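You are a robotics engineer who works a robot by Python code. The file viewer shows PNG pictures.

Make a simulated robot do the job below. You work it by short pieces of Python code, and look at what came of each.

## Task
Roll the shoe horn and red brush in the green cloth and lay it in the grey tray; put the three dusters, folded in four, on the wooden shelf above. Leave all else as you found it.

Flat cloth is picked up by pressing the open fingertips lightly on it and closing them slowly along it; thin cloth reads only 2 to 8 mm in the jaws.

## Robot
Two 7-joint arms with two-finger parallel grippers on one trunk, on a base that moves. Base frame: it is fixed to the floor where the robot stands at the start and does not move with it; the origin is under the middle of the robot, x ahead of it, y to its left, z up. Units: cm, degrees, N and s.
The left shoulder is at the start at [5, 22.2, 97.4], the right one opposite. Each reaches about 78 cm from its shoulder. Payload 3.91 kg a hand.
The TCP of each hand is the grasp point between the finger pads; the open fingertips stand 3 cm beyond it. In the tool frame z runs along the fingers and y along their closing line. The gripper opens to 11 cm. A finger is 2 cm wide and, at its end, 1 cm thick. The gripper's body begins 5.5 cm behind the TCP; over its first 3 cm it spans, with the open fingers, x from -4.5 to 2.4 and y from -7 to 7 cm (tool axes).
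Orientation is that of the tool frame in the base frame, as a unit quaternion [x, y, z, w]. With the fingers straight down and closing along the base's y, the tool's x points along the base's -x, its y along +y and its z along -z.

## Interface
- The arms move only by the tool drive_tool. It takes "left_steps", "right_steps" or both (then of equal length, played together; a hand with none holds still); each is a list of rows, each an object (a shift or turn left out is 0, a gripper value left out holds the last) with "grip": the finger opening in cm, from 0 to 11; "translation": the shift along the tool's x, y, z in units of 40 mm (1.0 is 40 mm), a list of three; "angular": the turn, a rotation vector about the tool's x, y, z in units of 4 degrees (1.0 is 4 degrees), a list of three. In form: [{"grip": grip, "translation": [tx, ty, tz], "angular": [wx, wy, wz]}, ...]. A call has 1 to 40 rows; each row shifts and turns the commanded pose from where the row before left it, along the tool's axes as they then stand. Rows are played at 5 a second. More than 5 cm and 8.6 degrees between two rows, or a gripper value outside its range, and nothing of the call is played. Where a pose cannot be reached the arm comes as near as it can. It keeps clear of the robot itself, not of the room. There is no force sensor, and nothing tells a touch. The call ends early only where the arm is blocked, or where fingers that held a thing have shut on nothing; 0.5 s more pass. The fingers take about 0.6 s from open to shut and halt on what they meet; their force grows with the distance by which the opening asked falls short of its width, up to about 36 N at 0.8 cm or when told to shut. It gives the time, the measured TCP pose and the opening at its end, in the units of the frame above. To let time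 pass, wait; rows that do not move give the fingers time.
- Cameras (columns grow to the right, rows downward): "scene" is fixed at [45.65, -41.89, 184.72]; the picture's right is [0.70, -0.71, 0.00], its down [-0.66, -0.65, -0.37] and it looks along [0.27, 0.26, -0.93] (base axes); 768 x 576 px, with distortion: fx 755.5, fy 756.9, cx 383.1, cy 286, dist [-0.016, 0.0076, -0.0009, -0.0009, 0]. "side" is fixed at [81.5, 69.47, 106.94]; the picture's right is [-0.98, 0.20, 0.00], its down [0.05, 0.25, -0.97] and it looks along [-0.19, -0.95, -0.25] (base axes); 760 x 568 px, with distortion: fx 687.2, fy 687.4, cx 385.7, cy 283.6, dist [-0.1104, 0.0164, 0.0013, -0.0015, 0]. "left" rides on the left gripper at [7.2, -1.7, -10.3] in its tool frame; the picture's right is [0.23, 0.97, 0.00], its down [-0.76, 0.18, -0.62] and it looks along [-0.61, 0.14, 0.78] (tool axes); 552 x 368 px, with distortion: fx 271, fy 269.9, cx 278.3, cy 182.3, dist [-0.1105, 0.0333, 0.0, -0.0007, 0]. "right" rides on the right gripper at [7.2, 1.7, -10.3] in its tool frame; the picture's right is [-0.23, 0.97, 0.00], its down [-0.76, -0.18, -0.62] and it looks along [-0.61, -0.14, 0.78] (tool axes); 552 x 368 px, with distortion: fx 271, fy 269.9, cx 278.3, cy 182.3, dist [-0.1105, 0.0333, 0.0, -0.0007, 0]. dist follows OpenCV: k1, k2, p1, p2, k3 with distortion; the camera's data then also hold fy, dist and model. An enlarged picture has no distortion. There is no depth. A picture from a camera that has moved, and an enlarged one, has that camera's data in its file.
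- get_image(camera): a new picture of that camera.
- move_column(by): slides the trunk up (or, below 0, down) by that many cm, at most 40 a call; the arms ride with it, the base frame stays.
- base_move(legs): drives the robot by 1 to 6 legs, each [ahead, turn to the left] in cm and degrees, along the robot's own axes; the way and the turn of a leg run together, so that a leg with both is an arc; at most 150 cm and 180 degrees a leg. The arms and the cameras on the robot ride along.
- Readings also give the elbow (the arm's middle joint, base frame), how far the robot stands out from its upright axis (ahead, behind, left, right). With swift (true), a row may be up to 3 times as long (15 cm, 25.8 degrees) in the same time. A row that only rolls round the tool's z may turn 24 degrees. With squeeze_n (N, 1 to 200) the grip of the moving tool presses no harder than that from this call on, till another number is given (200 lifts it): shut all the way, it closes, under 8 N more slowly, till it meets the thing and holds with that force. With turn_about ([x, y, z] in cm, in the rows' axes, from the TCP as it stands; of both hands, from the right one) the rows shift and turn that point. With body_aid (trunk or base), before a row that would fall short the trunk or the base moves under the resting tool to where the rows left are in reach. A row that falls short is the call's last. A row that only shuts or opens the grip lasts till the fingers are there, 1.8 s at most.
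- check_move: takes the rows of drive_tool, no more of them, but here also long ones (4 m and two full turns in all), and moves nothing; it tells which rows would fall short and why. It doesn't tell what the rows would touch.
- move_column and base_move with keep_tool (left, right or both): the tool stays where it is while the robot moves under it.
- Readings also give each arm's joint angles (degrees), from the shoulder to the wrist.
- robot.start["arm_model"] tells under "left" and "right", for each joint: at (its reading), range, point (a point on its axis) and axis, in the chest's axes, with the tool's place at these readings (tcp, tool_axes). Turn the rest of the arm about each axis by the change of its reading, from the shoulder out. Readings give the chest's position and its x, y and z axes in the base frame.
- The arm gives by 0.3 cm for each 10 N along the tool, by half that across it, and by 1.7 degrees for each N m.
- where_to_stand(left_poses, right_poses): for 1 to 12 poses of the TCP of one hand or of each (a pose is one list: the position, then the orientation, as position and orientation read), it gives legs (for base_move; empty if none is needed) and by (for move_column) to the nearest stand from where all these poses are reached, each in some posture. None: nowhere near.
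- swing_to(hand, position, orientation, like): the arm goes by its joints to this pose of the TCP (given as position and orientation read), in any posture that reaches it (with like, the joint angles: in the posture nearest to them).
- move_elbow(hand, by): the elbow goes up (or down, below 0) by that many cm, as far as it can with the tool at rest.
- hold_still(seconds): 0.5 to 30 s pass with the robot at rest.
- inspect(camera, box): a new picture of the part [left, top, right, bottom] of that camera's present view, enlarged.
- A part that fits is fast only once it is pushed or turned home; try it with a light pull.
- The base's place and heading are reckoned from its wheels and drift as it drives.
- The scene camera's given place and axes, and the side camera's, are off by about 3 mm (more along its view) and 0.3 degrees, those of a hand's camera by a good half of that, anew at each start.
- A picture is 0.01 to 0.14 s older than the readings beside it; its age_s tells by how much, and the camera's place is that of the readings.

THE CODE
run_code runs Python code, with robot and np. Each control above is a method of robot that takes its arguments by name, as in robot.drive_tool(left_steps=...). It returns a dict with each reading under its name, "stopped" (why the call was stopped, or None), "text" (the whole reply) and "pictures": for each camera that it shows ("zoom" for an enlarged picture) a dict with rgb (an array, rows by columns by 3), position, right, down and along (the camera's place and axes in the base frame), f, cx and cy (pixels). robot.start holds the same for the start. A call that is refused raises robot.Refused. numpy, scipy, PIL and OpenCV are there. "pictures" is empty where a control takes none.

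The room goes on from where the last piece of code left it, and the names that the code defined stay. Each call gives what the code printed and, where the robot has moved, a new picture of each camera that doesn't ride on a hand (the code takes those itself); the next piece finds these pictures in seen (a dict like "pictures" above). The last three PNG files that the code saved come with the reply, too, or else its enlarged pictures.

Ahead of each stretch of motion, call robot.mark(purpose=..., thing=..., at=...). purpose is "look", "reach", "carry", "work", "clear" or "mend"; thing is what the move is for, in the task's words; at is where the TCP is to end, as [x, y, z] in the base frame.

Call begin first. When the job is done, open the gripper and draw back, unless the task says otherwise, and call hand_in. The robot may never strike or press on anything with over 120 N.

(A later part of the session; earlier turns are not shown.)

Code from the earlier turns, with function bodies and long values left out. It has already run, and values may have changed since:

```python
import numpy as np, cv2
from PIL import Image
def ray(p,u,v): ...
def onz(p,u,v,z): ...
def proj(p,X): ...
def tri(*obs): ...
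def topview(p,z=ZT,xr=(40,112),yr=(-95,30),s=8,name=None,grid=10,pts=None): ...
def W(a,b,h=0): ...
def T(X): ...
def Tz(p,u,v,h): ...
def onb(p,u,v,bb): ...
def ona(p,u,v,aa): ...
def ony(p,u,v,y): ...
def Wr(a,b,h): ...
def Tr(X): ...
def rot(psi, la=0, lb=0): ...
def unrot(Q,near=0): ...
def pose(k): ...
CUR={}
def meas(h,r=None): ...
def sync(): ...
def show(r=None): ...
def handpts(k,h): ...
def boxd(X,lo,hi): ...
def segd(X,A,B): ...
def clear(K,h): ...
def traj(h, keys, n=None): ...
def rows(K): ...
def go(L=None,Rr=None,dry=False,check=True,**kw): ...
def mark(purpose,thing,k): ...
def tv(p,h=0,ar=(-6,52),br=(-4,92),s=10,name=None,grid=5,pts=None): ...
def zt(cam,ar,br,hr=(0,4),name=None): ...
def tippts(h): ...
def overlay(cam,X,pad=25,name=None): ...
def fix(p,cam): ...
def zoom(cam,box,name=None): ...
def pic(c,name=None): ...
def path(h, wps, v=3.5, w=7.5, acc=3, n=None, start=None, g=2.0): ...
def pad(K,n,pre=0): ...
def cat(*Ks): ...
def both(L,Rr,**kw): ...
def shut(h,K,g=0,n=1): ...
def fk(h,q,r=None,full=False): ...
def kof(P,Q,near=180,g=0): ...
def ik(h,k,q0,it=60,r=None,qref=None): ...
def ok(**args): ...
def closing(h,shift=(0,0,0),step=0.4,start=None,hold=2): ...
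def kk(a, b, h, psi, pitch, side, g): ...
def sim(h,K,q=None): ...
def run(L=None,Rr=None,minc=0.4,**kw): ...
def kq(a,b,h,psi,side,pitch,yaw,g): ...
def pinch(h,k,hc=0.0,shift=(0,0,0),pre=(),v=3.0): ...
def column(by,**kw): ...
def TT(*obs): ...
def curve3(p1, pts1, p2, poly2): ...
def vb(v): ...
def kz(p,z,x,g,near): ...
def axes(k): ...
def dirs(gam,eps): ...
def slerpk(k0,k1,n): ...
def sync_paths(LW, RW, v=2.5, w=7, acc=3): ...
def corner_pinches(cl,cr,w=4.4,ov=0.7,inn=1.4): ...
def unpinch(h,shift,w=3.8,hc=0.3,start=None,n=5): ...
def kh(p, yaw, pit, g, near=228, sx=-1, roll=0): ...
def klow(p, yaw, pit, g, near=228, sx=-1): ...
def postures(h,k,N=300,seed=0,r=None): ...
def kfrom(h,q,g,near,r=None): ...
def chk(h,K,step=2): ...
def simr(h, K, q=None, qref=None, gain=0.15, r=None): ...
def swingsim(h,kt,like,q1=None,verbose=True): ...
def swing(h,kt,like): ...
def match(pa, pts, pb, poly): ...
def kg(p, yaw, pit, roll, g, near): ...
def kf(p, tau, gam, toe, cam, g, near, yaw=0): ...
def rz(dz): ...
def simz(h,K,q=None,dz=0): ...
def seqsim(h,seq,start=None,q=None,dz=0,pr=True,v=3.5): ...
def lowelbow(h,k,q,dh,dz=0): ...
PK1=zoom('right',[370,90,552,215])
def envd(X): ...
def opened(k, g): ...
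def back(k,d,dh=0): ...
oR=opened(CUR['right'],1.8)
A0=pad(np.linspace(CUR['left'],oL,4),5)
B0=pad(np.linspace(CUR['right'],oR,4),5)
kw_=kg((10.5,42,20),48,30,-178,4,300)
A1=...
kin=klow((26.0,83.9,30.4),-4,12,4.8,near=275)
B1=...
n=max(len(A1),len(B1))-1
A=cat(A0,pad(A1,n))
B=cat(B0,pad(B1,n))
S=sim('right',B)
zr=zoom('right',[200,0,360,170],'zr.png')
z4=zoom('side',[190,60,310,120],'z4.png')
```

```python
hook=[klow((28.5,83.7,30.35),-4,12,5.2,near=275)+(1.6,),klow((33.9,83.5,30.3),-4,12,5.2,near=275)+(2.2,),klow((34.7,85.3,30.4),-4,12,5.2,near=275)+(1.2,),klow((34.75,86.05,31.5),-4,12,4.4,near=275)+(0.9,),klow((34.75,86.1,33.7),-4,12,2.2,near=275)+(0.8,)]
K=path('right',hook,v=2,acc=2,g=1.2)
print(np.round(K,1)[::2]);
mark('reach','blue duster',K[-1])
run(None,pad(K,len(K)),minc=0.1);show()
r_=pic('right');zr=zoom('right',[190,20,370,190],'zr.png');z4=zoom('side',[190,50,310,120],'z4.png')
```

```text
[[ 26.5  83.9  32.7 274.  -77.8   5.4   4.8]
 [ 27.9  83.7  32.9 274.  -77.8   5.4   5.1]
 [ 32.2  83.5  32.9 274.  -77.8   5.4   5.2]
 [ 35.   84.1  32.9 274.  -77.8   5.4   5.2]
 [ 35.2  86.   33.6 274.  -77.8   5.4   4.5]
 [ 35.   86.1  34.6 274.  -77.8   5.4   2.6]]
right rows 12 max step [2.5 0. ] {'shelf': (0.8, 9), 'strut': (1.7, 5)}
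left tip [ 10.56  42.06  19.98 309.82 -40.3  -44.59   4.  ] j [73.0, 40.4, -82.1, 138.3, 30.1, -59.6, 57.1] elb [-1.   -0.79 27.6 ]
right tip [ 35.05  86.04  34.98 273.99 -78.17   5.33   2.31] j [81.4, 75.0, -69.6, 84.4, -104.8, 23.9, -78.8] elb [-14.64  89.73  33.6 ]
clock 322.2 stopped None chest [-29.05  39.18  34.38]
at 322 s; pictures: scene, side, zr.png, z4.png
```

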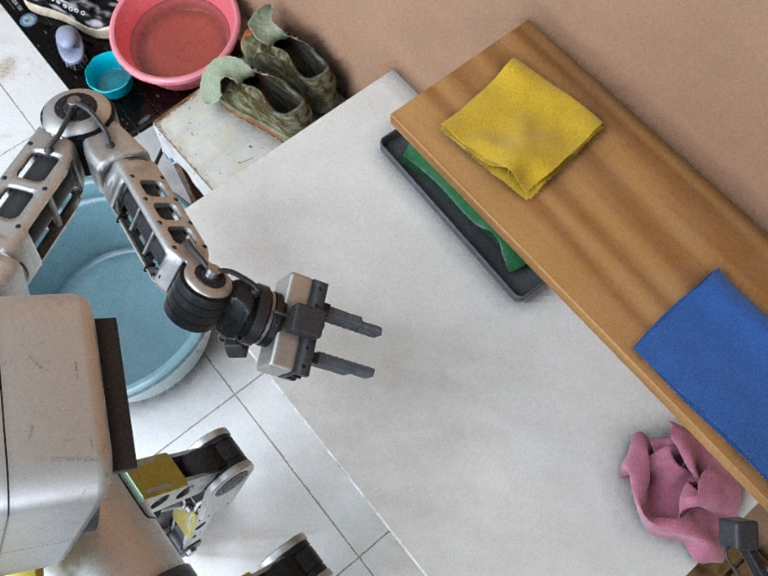

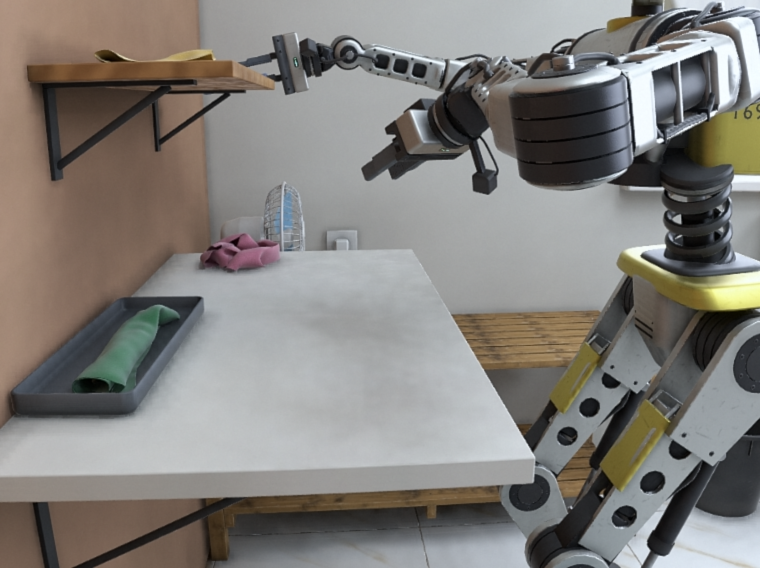

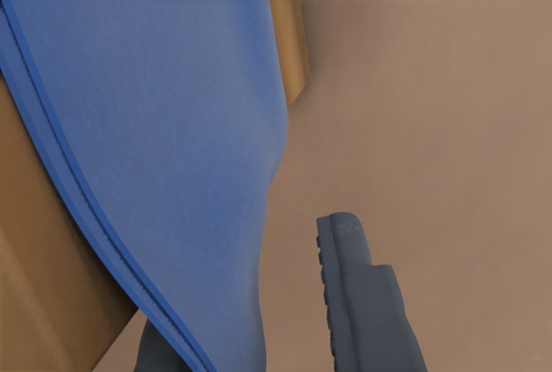

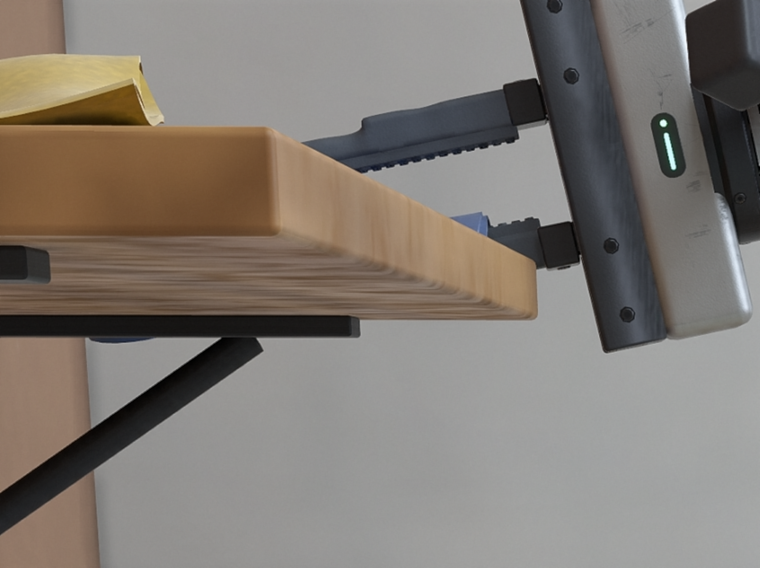

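```python
kc=kh((34.85,86.1,34.15),-4,12,0,near=275)
K0=pad(np.linspace(CUR['right'],kc,4),5)
W1=[kg((34.9,84.8,37.5),-4,11,-95,0,280),kg((35,78,46.5),-3,7,-115,0,295),kg((35.2,70,55),-2,4,-132,0,310),kg((35.4,63.5,60.3),-2,3,-140,0,320)]
K1=path('right',W1,start=K0[-1],v=2.8,w=6)
S=sim('right',cat(K0,K1));print(np.round(S[::3]))
seqsim('right',[kg((35.4,59.5,59),-2,3,-140,0,320),kg((35.4,53.5,55.5),-2,3,-140,0,320),kg((35.4,49,50.3),-2,4,-135,0,320),kg((35.4,46.7,45.5),-3,6,-130,0,320),kg((36,51,40),-4,12,-115,0,300),kg((35.2,56.5,36),-5,14,-95,0,280)],K1[-1],S[-1,:7])
mark('carry','blue duster',K1[-1])
run(None,cat(K0,pad(K1,len(K1)+1)),minc=0.1);show()
r_=pic('right','r.png');zd2=zt('side',(24,46),(58,66),(30,46),'zd2.png');zs2=zoom('scene',[560,130,768,420],'zs2.png')
```

```text
[[  81.   75.  -70.   84. -104.   24.  -79.    0.  -15.   90.   34.   14.   88.   39.]
 [  81.   76.  -70.   85. -105.   23.  -79.    0.  -15.   90.   34.   13.   88.   39.]
 [  81.   75.  -70.   85. -105.   24.  -79.    0.  -15.   90.   34.   13.   87.   39.]
 [  87.   73.  -68.   87. -112.   31.  -81.    0.  -14.   89.   35.   13.   85.   44.]
 [  94.   67.  -67.   91. -123.   40.  -84.    0.  -11.   88.   36.   13.   79.   49.]
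 [ 102.   59.  -67.   91. -129.   49.  -89.    0.   -8.   86.   39.   13.   73.   54.]
 [ 109.   48.  -69.   87. -132.   56.  -94.    0.   -4.   82.   42.   13.   67.   59.]
 [ 113.   43.  -70.   83. -133.   59.  -97.    0.   -3.   80.   44.   13.   64.   61.]]
[35 60 59] [ 112   39  -71   86 -138   62  -90    0   -2   79   44   13   60   60] marg 26 minj6 58 dj 3 err 0.0
[35 54 56] [ 109   33  -73   90 -146   66  -81    0    0   76   43   13   54   57] marg 18 minj6 61 dj 4 err 0.0
[35 49 50] [ 104   29  -75   94 -153   70  -68    0    2   74   41   13   50   52] marg 10 minj6 65 dj 6 err 0.0
[35 47 46] [  99   27  -76   96 -157   71  -60    0    3   73   39   14   48   48] marg 6 minj6 69 dj 4 err 0.0
[36 51 40] [  91   34  -72   99 -154   68  -51    0    2   77   35   15   52   45] marg 6 minj6 68 dj 3 err 0.0
[35 56 36] [  81   44  -65  105 -154   63  -36    0   -2   81   32   14   58   41] marg 9 minj6 63 dj 5 err 0.0
right rows 23 max step [2.7 5.1] {'shelf': (0.7, 6), 'strut': (4.0, 0)}
left tip [ 10.55  42.07  19.98 309.82 -40.3  -44.59   4.  ] j [72.9, 40.4, -82.2, 138.3, 30.0, -59.5, 57.1] elb [-1.   -0.79 27.7 ]
right tip [ 35.33  63.46  60.5  321.52 -87.2    2.76   0.31] j [112.5, 42.5, -69.3, 83.6, -133.5, 59.1, -96.1] elb [-2.95 80.15 44.  ]
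clock 327.0 stopped None chest [-29.05  39.19  34.45]
at 328 s; pictures: scene, side, r.png, zd2.png, zs2.png
```

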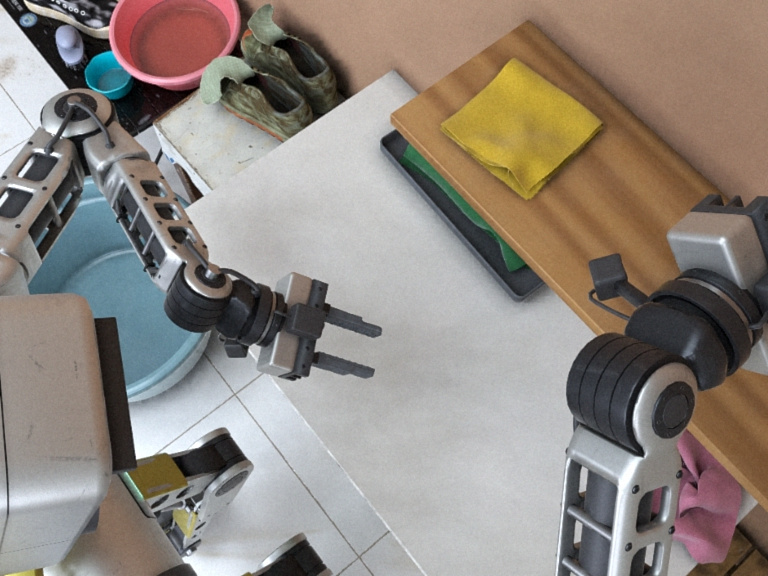

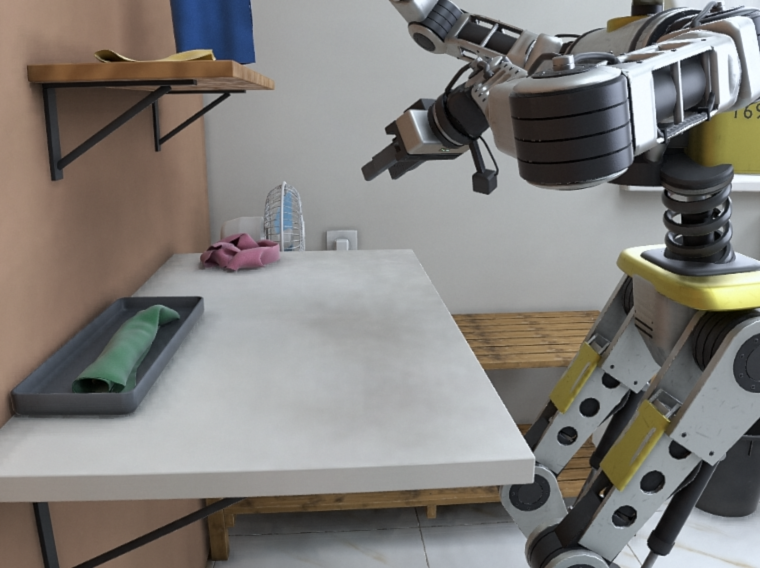

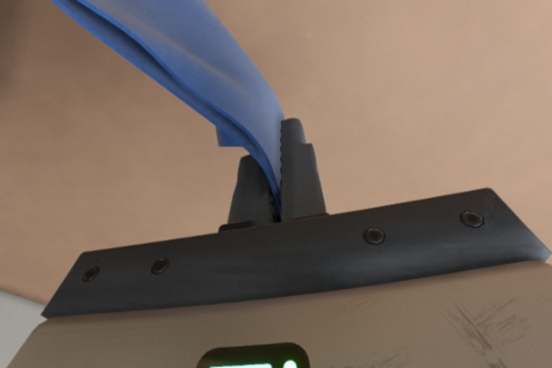

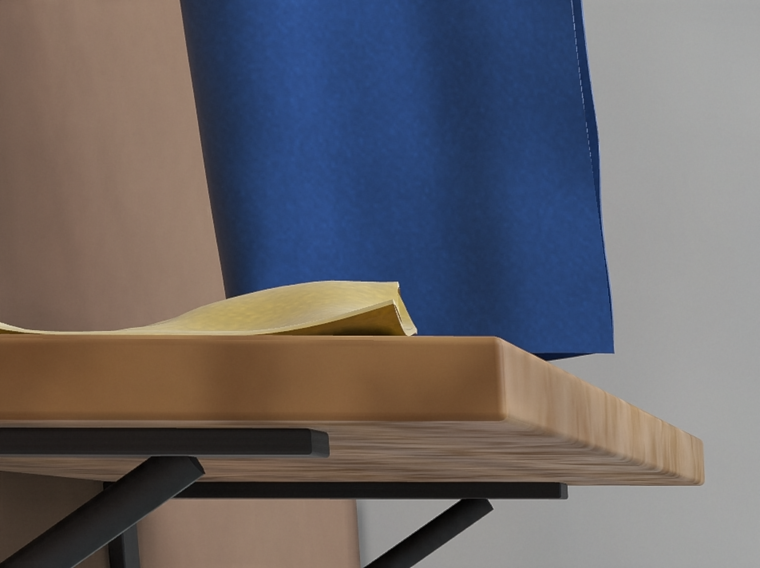

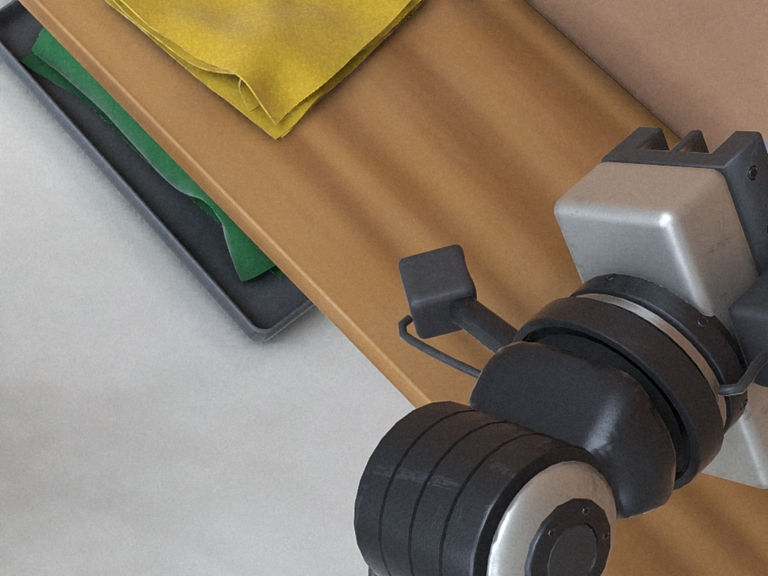

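```python
print(np.round(onb(zd2,613,352,62),1),np.round(onb(zd2,226,295,62),1),np.round(onb(zd2,182,0,62),1),np.round(onb(zd2,582,0,62),1))
W1=[kg((35.9,60,58.6),-2,3,-140,0,320),kg((36.1,56.5,57.1),-2,3,-140,0,320),kg((36.1,53,54.8),-2,3,-140,0,320),kg((36.0,49.2,50.2),-3,4,-135,0,320),kg((35.9,46.9,45.3),-4,7,-130,0,320)]
K=path('right',W1,v=1.9,w=6)
mark('work','blue duster',K[-1])
run(None,K);show()
r_=pic('right','r.png');zd2=zt('side',(24,46),(44,60),(30,48),'zd2.png');zs2=zoom('scene',[520,110,768,370],'zs2.png')
```

```text
[28.5 62.  35.8] [40.8 62.  37.5] [41.5 62.  46.4] [29.  62.  46.5]
right rows 16 max step [1.8 2. ] {}
left tip [ 10.55  42.07  19.98 309.82 -40.3  -44.59   4.  ] j [72.9, 40.4, -82.2, 138.3, 30.0, -59.5, 57.1] elb [-1.   -0.79 27.7 ]
right tip [ 35.92  46.9   45.53 314.12 -83.01   5.83   0.31] j [97.9, 27.1, -74.4, 94.7, -156.0, 69.5, -62.8] elb [ 2.92 73.34 38.8 ]
clock 332.0 stopped None chest [-29.05  39.19  34.45]
at 333 s; pictures: scene, side, r.png, zd2.png, zs2.png
```

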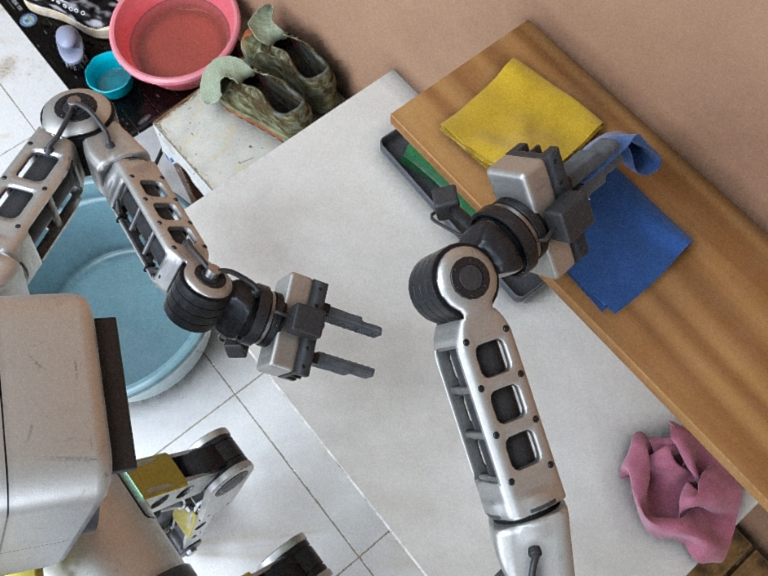

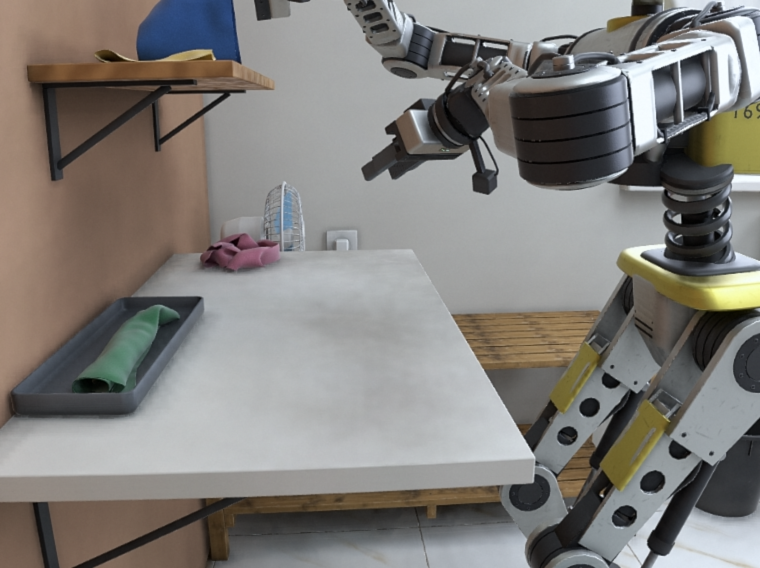

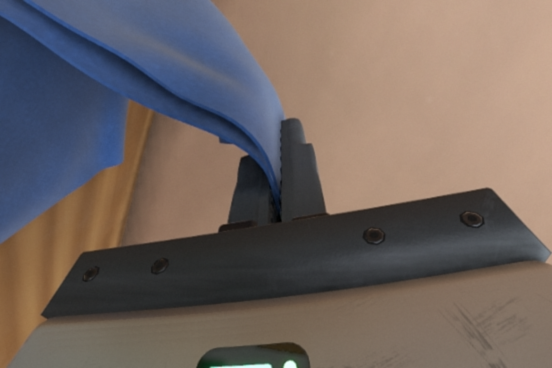

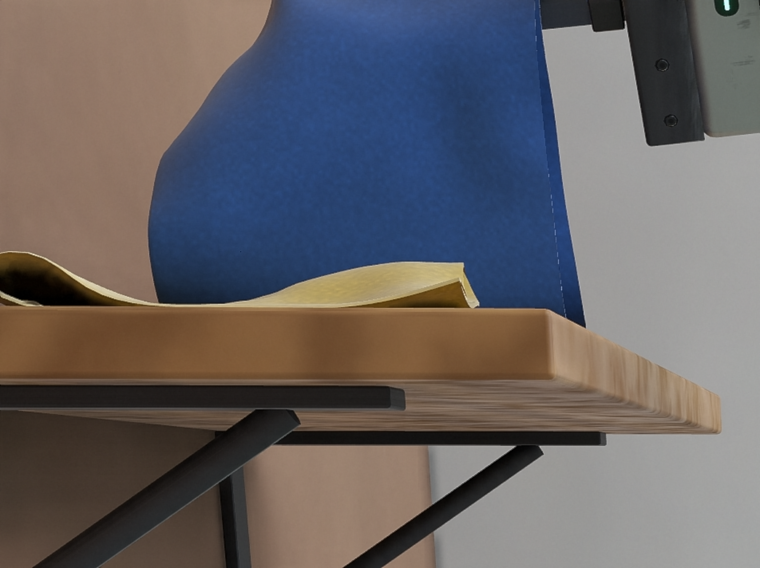

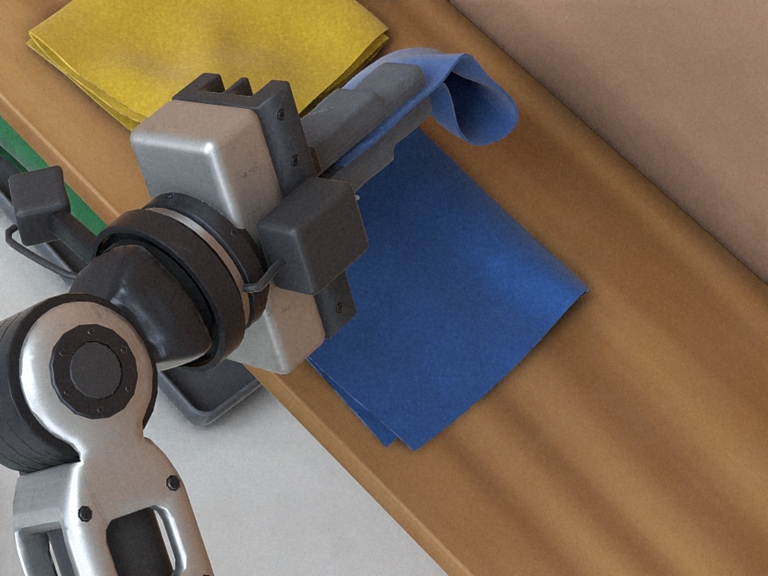

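```python
for n,uv in [('open a',(413,450)),('open b',(387,446)),('closed',(588,291))]: print(n,np.round(Tz(zs2,*uv,34.0),2))
z3=zoom('scene',[600,115,690,190],'z3.png');zr=zoom('right',[170,70,330,200],'zr.png')
```

```text
open a [29.66 57.65 34.  ]
open b [28.87 56.75 34.  ]
closed [42.03 57.24 34.  ]
at 333 s; pictures: z3.png, zr.png
```

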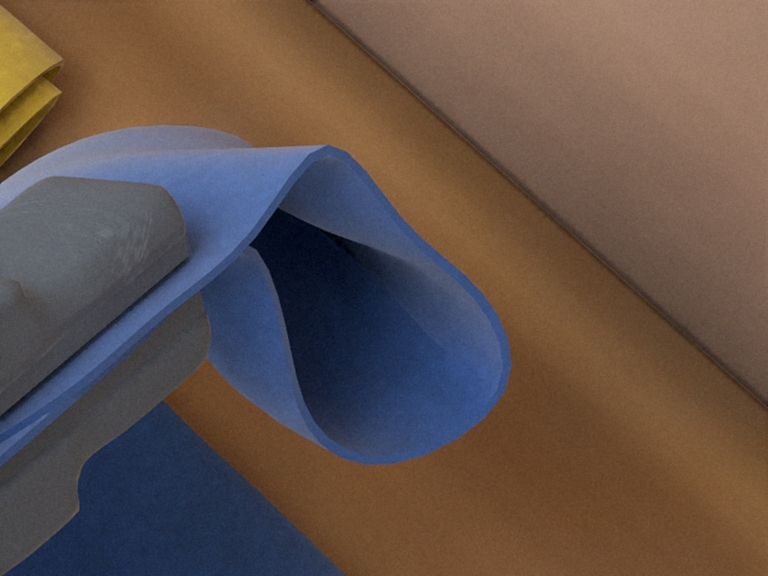

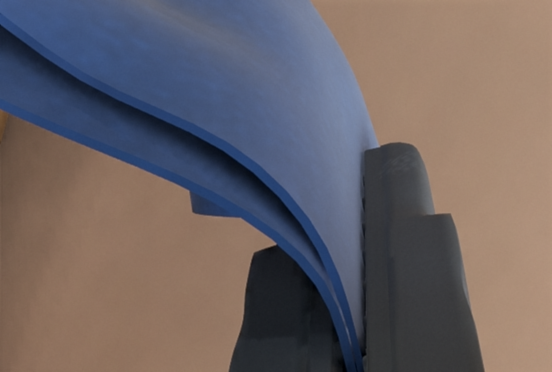

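```python
W1=[kg((36.3,49,42.7),-5,10,-120,0,310),kg((36.9,52,40.6),-5,14,-108,0,295),kg((37.4,54.8,39.3),-5,17,-100,0,285)]
K=path('right',W1,v=1.7,w=6)
print(np.round(sim('right',K)[-1]))
run(None,K);show()
r_=pic('right','r.png');zd2=zt('side',(24,46),(44,60),(30,44),'zd2.png');zs2=zoom('scene',[560,130,740,330],'zs2.png')
```

```text
[  87.   37.  -65.   95. -147.   66.  -47.    0.    1.   78.   34.   16.   57.   46.]
right rows 10 max step [1.4 5.1] {'shelf': (2.7, 10)}
left tip [ 10.56  42.06  19.98 309.82 -40.3  -44.59   4.  ] j [73.2, 40.4, -82.0, 138.3, 30.4, -59.6, 57.1] elb [-1.   -0.79 27.6 ]
right tip [ 37.45  54.76  39.48 285.17 -72.7    6.41   0.31] j [88.8, 37.1, -66.2, 95.0, -145.8, 65.3, -46.4] elb [ 0.73 77.92 34.6 ]
clock 335.2 stopped None chest [-29.05  39.18  34.26]
at 335 s; pictures: scene, side, r.png, zd2.png, zs2.png
```

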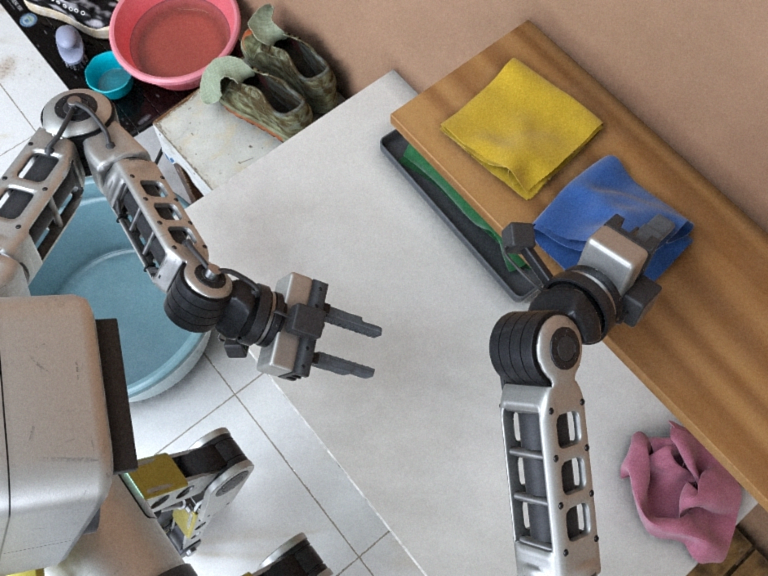

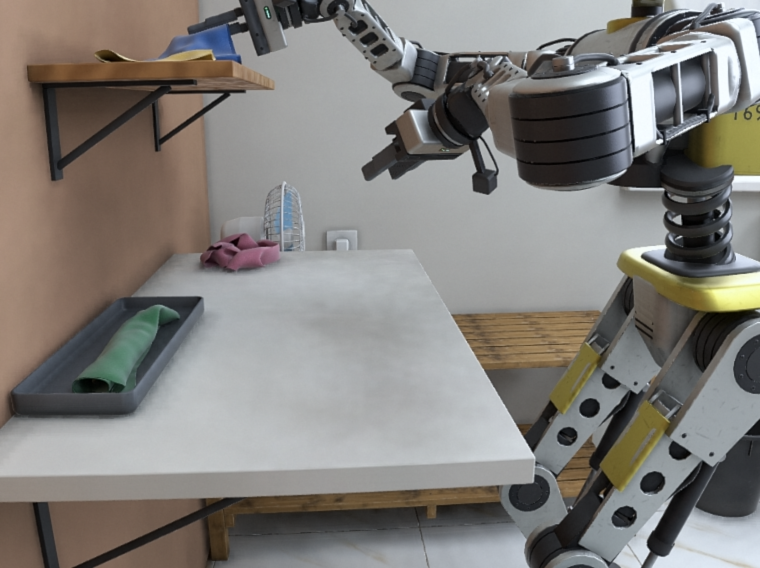

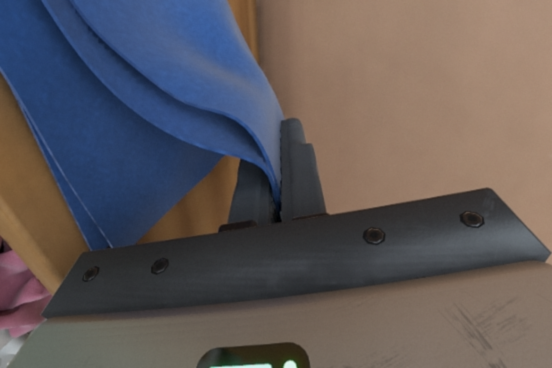

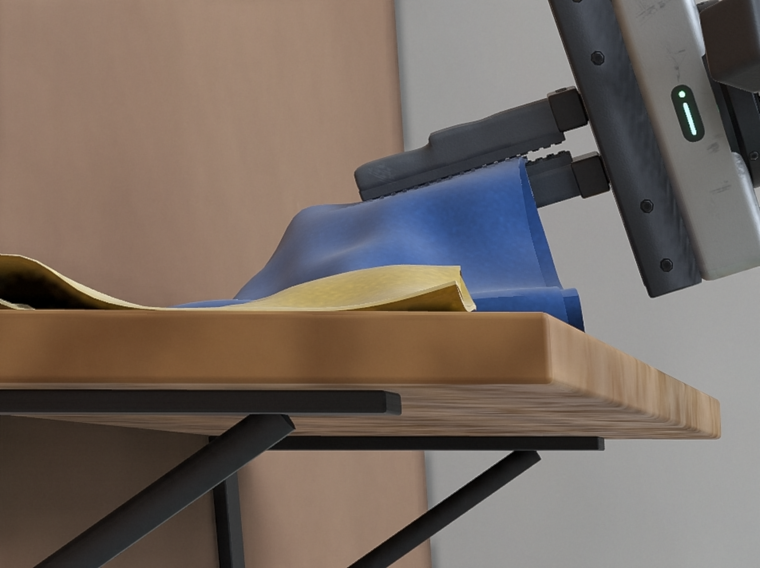

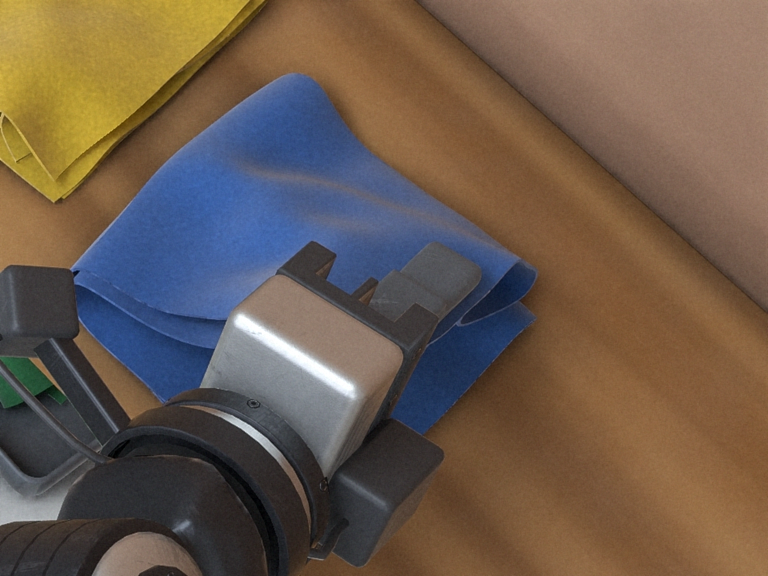

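```python
W1=[kg((36.9,55.4,38.0),-5,17,-97,0,282),kg((35.8,55.8,36.6),-5,15,-94,0,280),kg((35.15,55.95,35.85),-5,13,-92,0,278)]
K=path('right',W1,v=1.1,w=6,acc=2)
print(np.round(sim('right',K)[-1]))
run(None,K,minc=0.3);show()
r_=pic('right','r.png');zd2=zt('side',(24,46),(44,60),(30,44),'zd2.png');zs2=zoom('scene',[520,130,720,330],'zs2.png')
```

```text
[  80.   43.  -65.  106. -156.   64.  -32.    0.   -1.   80.   31.   14.   58.   41.]
right rows 7 max step [0.9 1.9] {'shelf': (0.7, 5)}
left tip [ 10.57  42.05  19.98 309.82 -40.3  -44.59   4.  ] j [73.2, 40.4, -82.0, 138.3, 30.4, -59.6, 57.1] elb [-1.   -0.79 27.6 ]
right tip [ 35.17  55.91  36.06 276.91 -76.85   6.31   0.31] j [80.2, 42.6, -64.4, 105.4, -155.9, 64.1, -32.4] elb [-1.21 80.35 31.2 ]
clock 336.9 stopped None chest [-29.05  39.18  34.26]
at 337 s; pictures: scene, side, r.png, zd2.png, zs2.png
```

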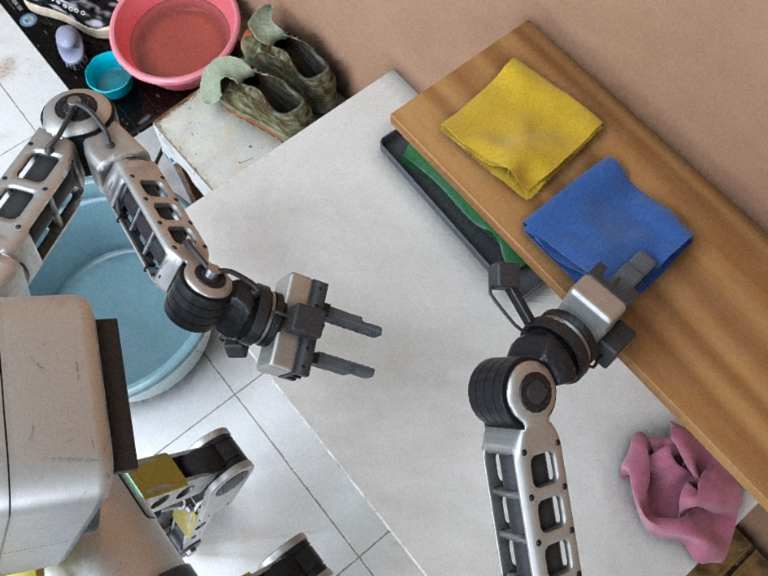

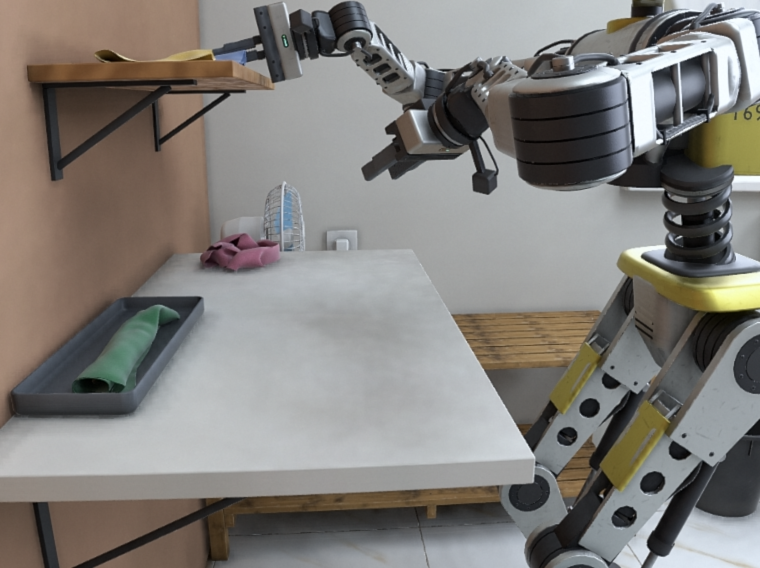

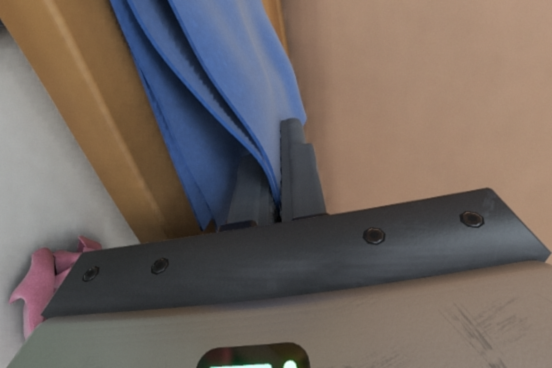

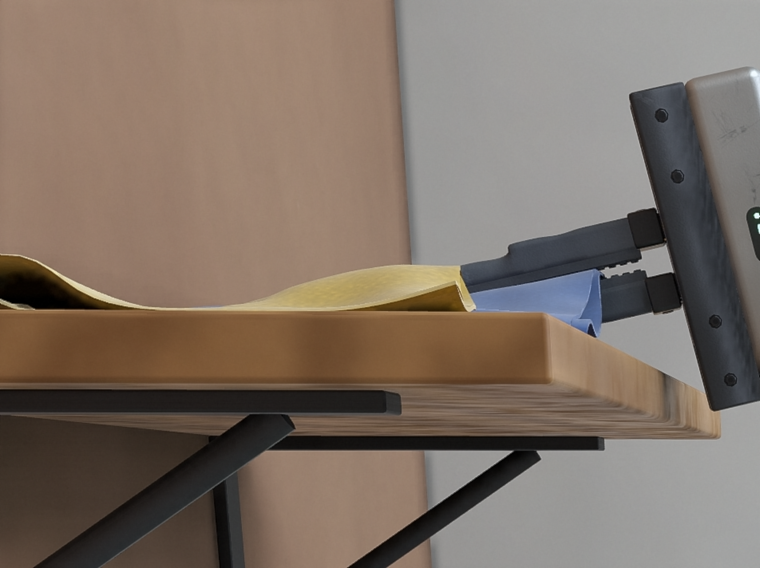

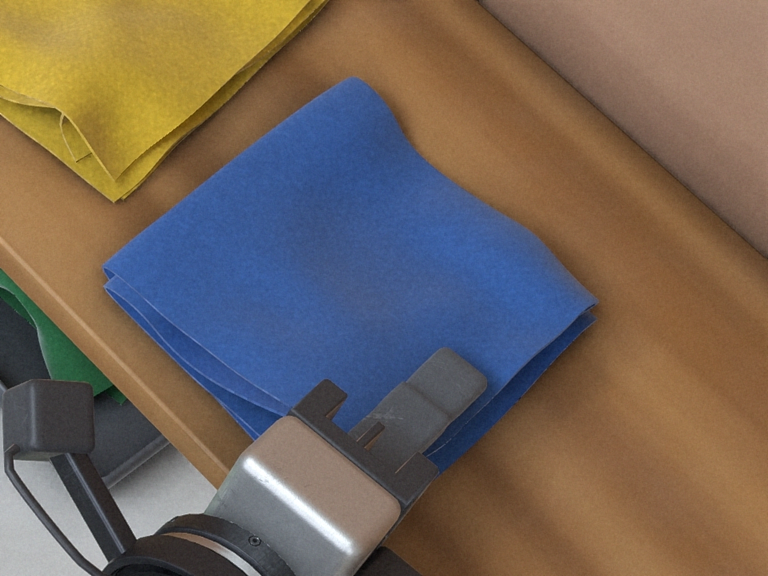

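```python
o=opened(CUR['right'],1.7)
K0=pad(np.linspace(CUR['right'],o,4),4)
p=o[:3]
def sh(k,d,g=None):
    e=np.array(k,float).copy();e[:3]+=d
    if g is not None: e[6]=g
    return e
K1=path('right',[tuple(sh(o,(-0.4,2.0,-0.1)))+(0.9,),tuple(sh(o,(-1.8,4.0,-0.1)))+(1.3,),kg((27,62.5,37),-8,20,-90,2.2,278)+(2.5,),kg((21.5,65,35.5),-10,27,-85,2.6,275)],start=o,v=2.5,w=5,acc=2)
K=cat(K0,K1)
print(np.round(sim('right',K)[::3]))
mark('clear','blue duster',K[-1])
run(None,K,minc=0.3);show()
zs2=zoom('scene',[510,130,720,330],'zs2.png');r_=pic('right','r.png');zp=zt('scene',(25,48),(66,90),(0,5),'zp.png')
```

```text
[[  80.   43.  -64.  106. -156.   64.  -32.    0.   -1.   80.   31.   14.   58.   41.]
 [  81.   42.  -64.  105. -155.   64.  -33.    0.   -1.   80.   31.   14.   58.   42.]
 [  81.   44.  -64.  105. -154.   63.  -33.    0.   -2.   81.   31.   14.   59.   41.]
 [  80.   50.  -63.  109. -152.   61.  -34.    0.   -4.   83.   31.   13.   61.   41.]
 [  82.   61.  -59.  119. -136.   65.  -38.    0.   -8.   87.   33.    7.   65.   44.]
 [  82.   72.  -56.  127. -121.   67.  -38.    0.  -13.   89.   34.    3.   68.   45.]]
right rows 16 max step [2.7 3.3] {'shelf': (0.9, 7)}
left tip [ 10.56  42.05  19.98 309.82 -40.3  -44.59   4.  ] j [73.2, 40.4, -82.0, 138.3, 30.4, -59.6, 57.1] elb [-1.   -0.79 27.6 ]
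right tip [ 21.5   64.9   35.7  275.26 -62.11  11.2    2.44] j [83.5, 73.1, -56.6, 127.5, -119.0, 66.9, -38.2] elb [-13.87  89.45  34.2 ]
clock 340.5 stopped None chest [-29.05  39.19  34.24]
at 340 s; pictures: scene, side, zs2.png, r.png, zp.png
```

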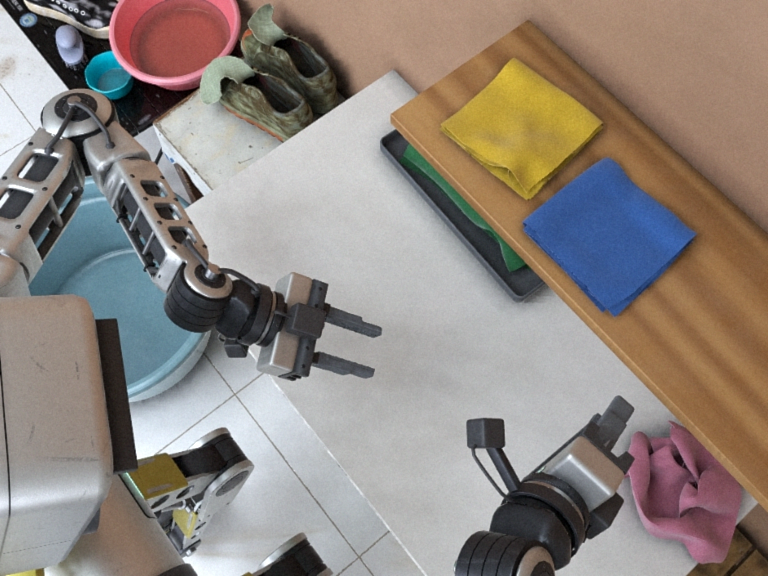

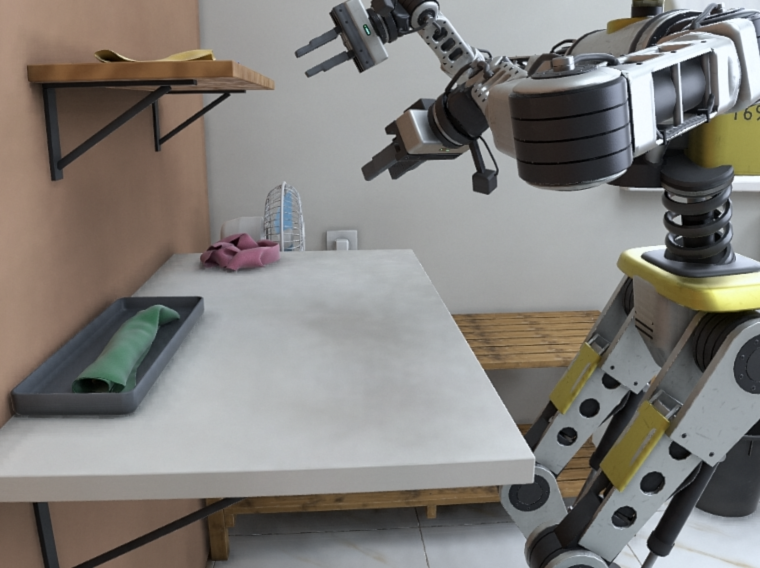

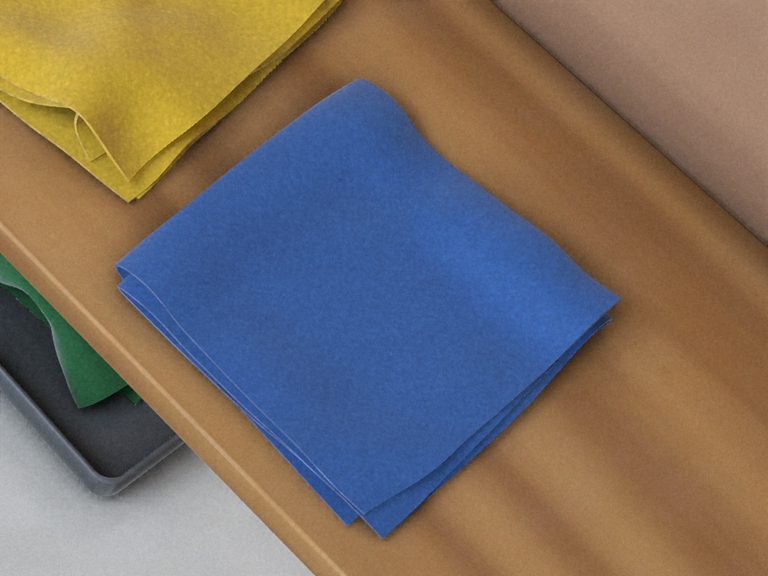

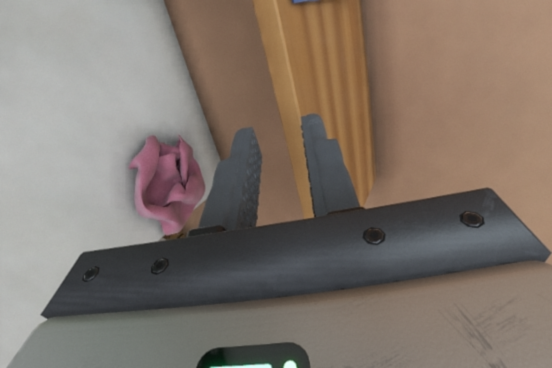

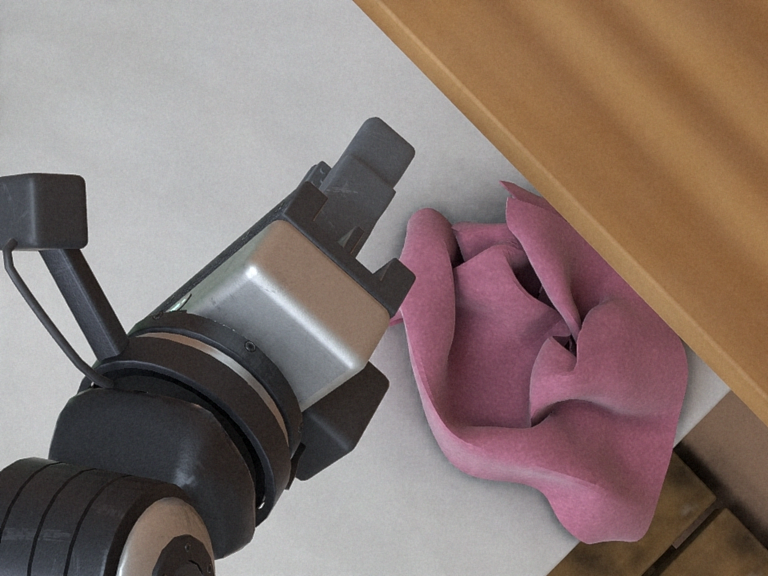

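```python
zr=zoom('right',[115,120,225,245],'zr.png');zd2=zoom('side',[192,222,292,282],'zd2.png');zs2=zoom('scene',[605,405,755,565],'zs2.png')
```

```text
at 340 s; pictures: zr.png, zd2.png, zs2.png
```

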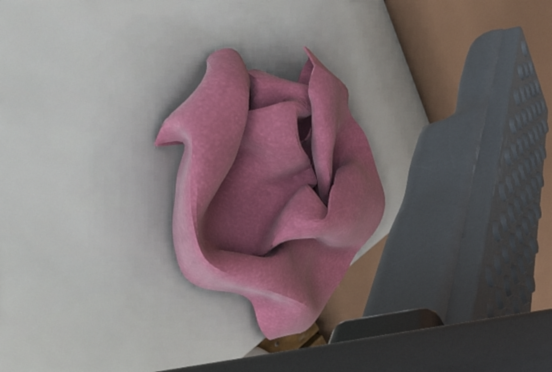

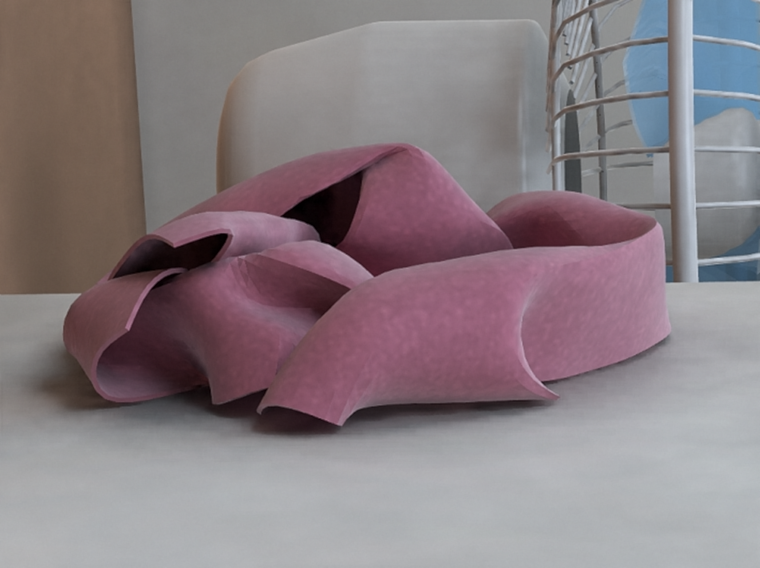

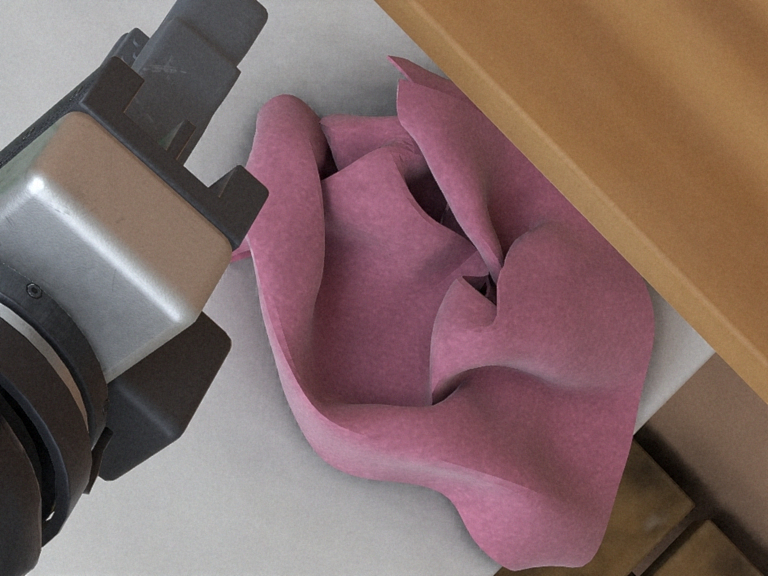

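```python
l=pic('left','l.png');zl=zoom('left',[195,15,290,80],'zl.png');Image.fromarray(PK1['rgb']).save('pk1.png')
```

```text
at 340 s; pictures: l.png, zl.png, pk1.png
```

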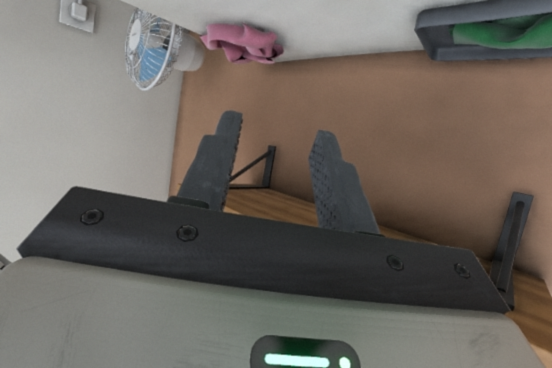

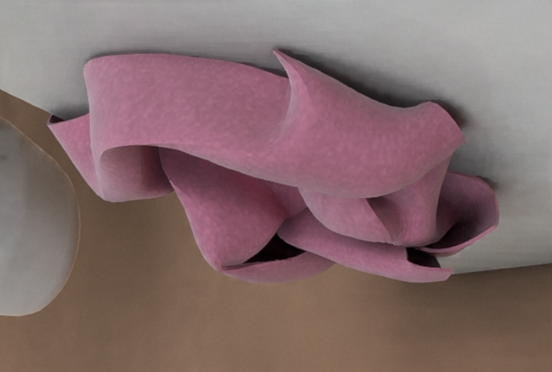

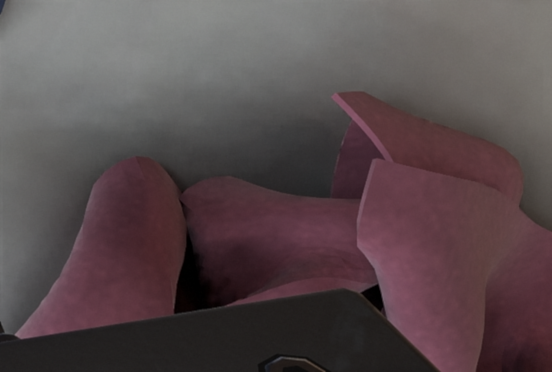

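```python
print('T1',TT((zd2,175,246),(PK1,373,160),(zs2,399,81)))
print('T2',TT((zd2,128,328),(PK1,334,96),(zs2,388,56)))
print('T1 hem a',np.round(match(zd2,[(200,238),(228,231),(228,245),(215,262)],PK1,[(373,160),(362,200),(358,245),(375,272),(383,305)]),1))
print('T1 hem b',np.round(match(zd2,[(163,238),(150,236),(130,252),(112,275)],PK1,[(373,160),(420,168),(470,183),(510,200),(530,220)]),1))
print('T2 hem',np.round(match(zd2,[(140,298),(160,275),(185,270)],PK1,[(334,96),(360,120),(385,150),(395,165)]),1))
print('T2 hem2',np.round(match(zd2,[(110,345),(97,365),(100,392),(115,402)],PK1,[(334,96),(365,92),(400,110),(470,128),(515,155),(522,195)]),1))
z5=zoom('side',[198,238,248,276],'z5.png')
```

```text
T1 (array([38.26, 72.12,  4.35]), [0.12, 0.34, 0.24])
T2 (array([39.38, 71.36,  2.52]), [0.13, 0.32, 0.22])
T1 hem a [[37.8 73.3  4.2  0. ]
 [37.3 74.6  4.1  0. ]
 [37.4 75.   3.7  0. ]
 [37.7 74.7  3.3  0. ]]
T1 hem b [[38.5 72.3  4.4  0. ]
 [38.9 72.8  4.4  0. ]
 [39.5 73.7  3.8  0. ]
 [40.2 74.6  3.1  0. ]]
T2 hem [[39.5 73.6  2.7  0.1]
 [39.  73.1  3.4  0.2]
 [38.6 73.   3.7  0.5]]
T2 hem2 [[39.9 71.8  1.9  0. ]
 [40.2 72.1  1.4  0. ]
 [40.4 72.4  0.7  0.1]
 [40.2 72.4  0.5  0.4]]
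at 340 s; pictures: z5.png
```

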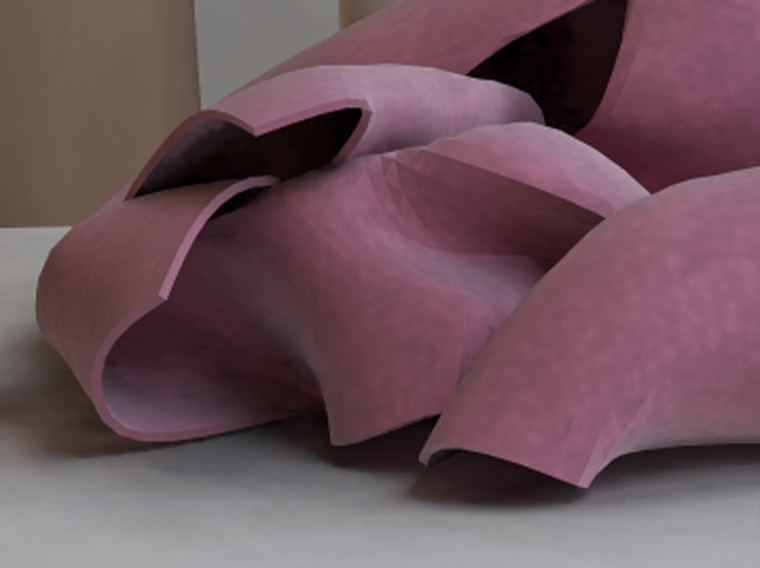

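```python
kpre=kg((36.7,72.5,6.7),0,55,0,4.0,180)
W1=[kg((19,68,22),-8,42,-55,3.2,245),kg((25,71.3,10.5),-3,48,-15,4,200),kpre]
K=path('right',W1,v=3.3,w=7.5)
print(np.round(sim('right',K)[::3]))
go(None,K,dry=True)
kp=kg((38.75,72.4,3.7),0,58,0,4,180);print(np.round(simz('right',[kp],sim('right',K)[-1,:7])),clear(np.array([kp]),'right'))
```

```text
[[  83.   73.  -57.  128. -119.   67.  -38.    0.  -14.   89.   34.    2.   68.   45.]
 [  79.   77.  -58.  130. -118.   66.  -29.    0.  -16.   90.   34.    2.   69.   43.]
 [  71.   80.  -63.  130. -121.   63.  -10.    0.  -17.   90.   33.    3.   70.   37.]
 [  64.   78.  -66.  125. -128.   58.   11.    0.  -17.   90.   32.    5.   71.   32.]
 [  59.   71.  -67.  113. -131.   55.   29.    0.  -14.   89.   29.    9.   72.   27.]
 [  61.   57.  -67.   90. -127.   56.   31.    0.   -8.   85.   26.   18.   72.   25.]
 [  66.   45.  -67.   70. -122.   57.   26.    0.   -3.   81.   26.   24.   72.   25.]]
right rows 18 max step [3.3 7.6] {'shelf': (2.6, 18), 'strut': (4.9, 18)}
every row is in reach
[[  67.   37.  -67.   56. -119.   55.   18.    0.   -1.   78.   25.   27.   72.   22.]] {'table': (3.2, 0), 'shelf': (4.3, 0), 'wall': (8.6, 0), 'strut': (5.5, 0), 'tray': (22.7, 0)}
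at 340 s; pictures: scene, side
```

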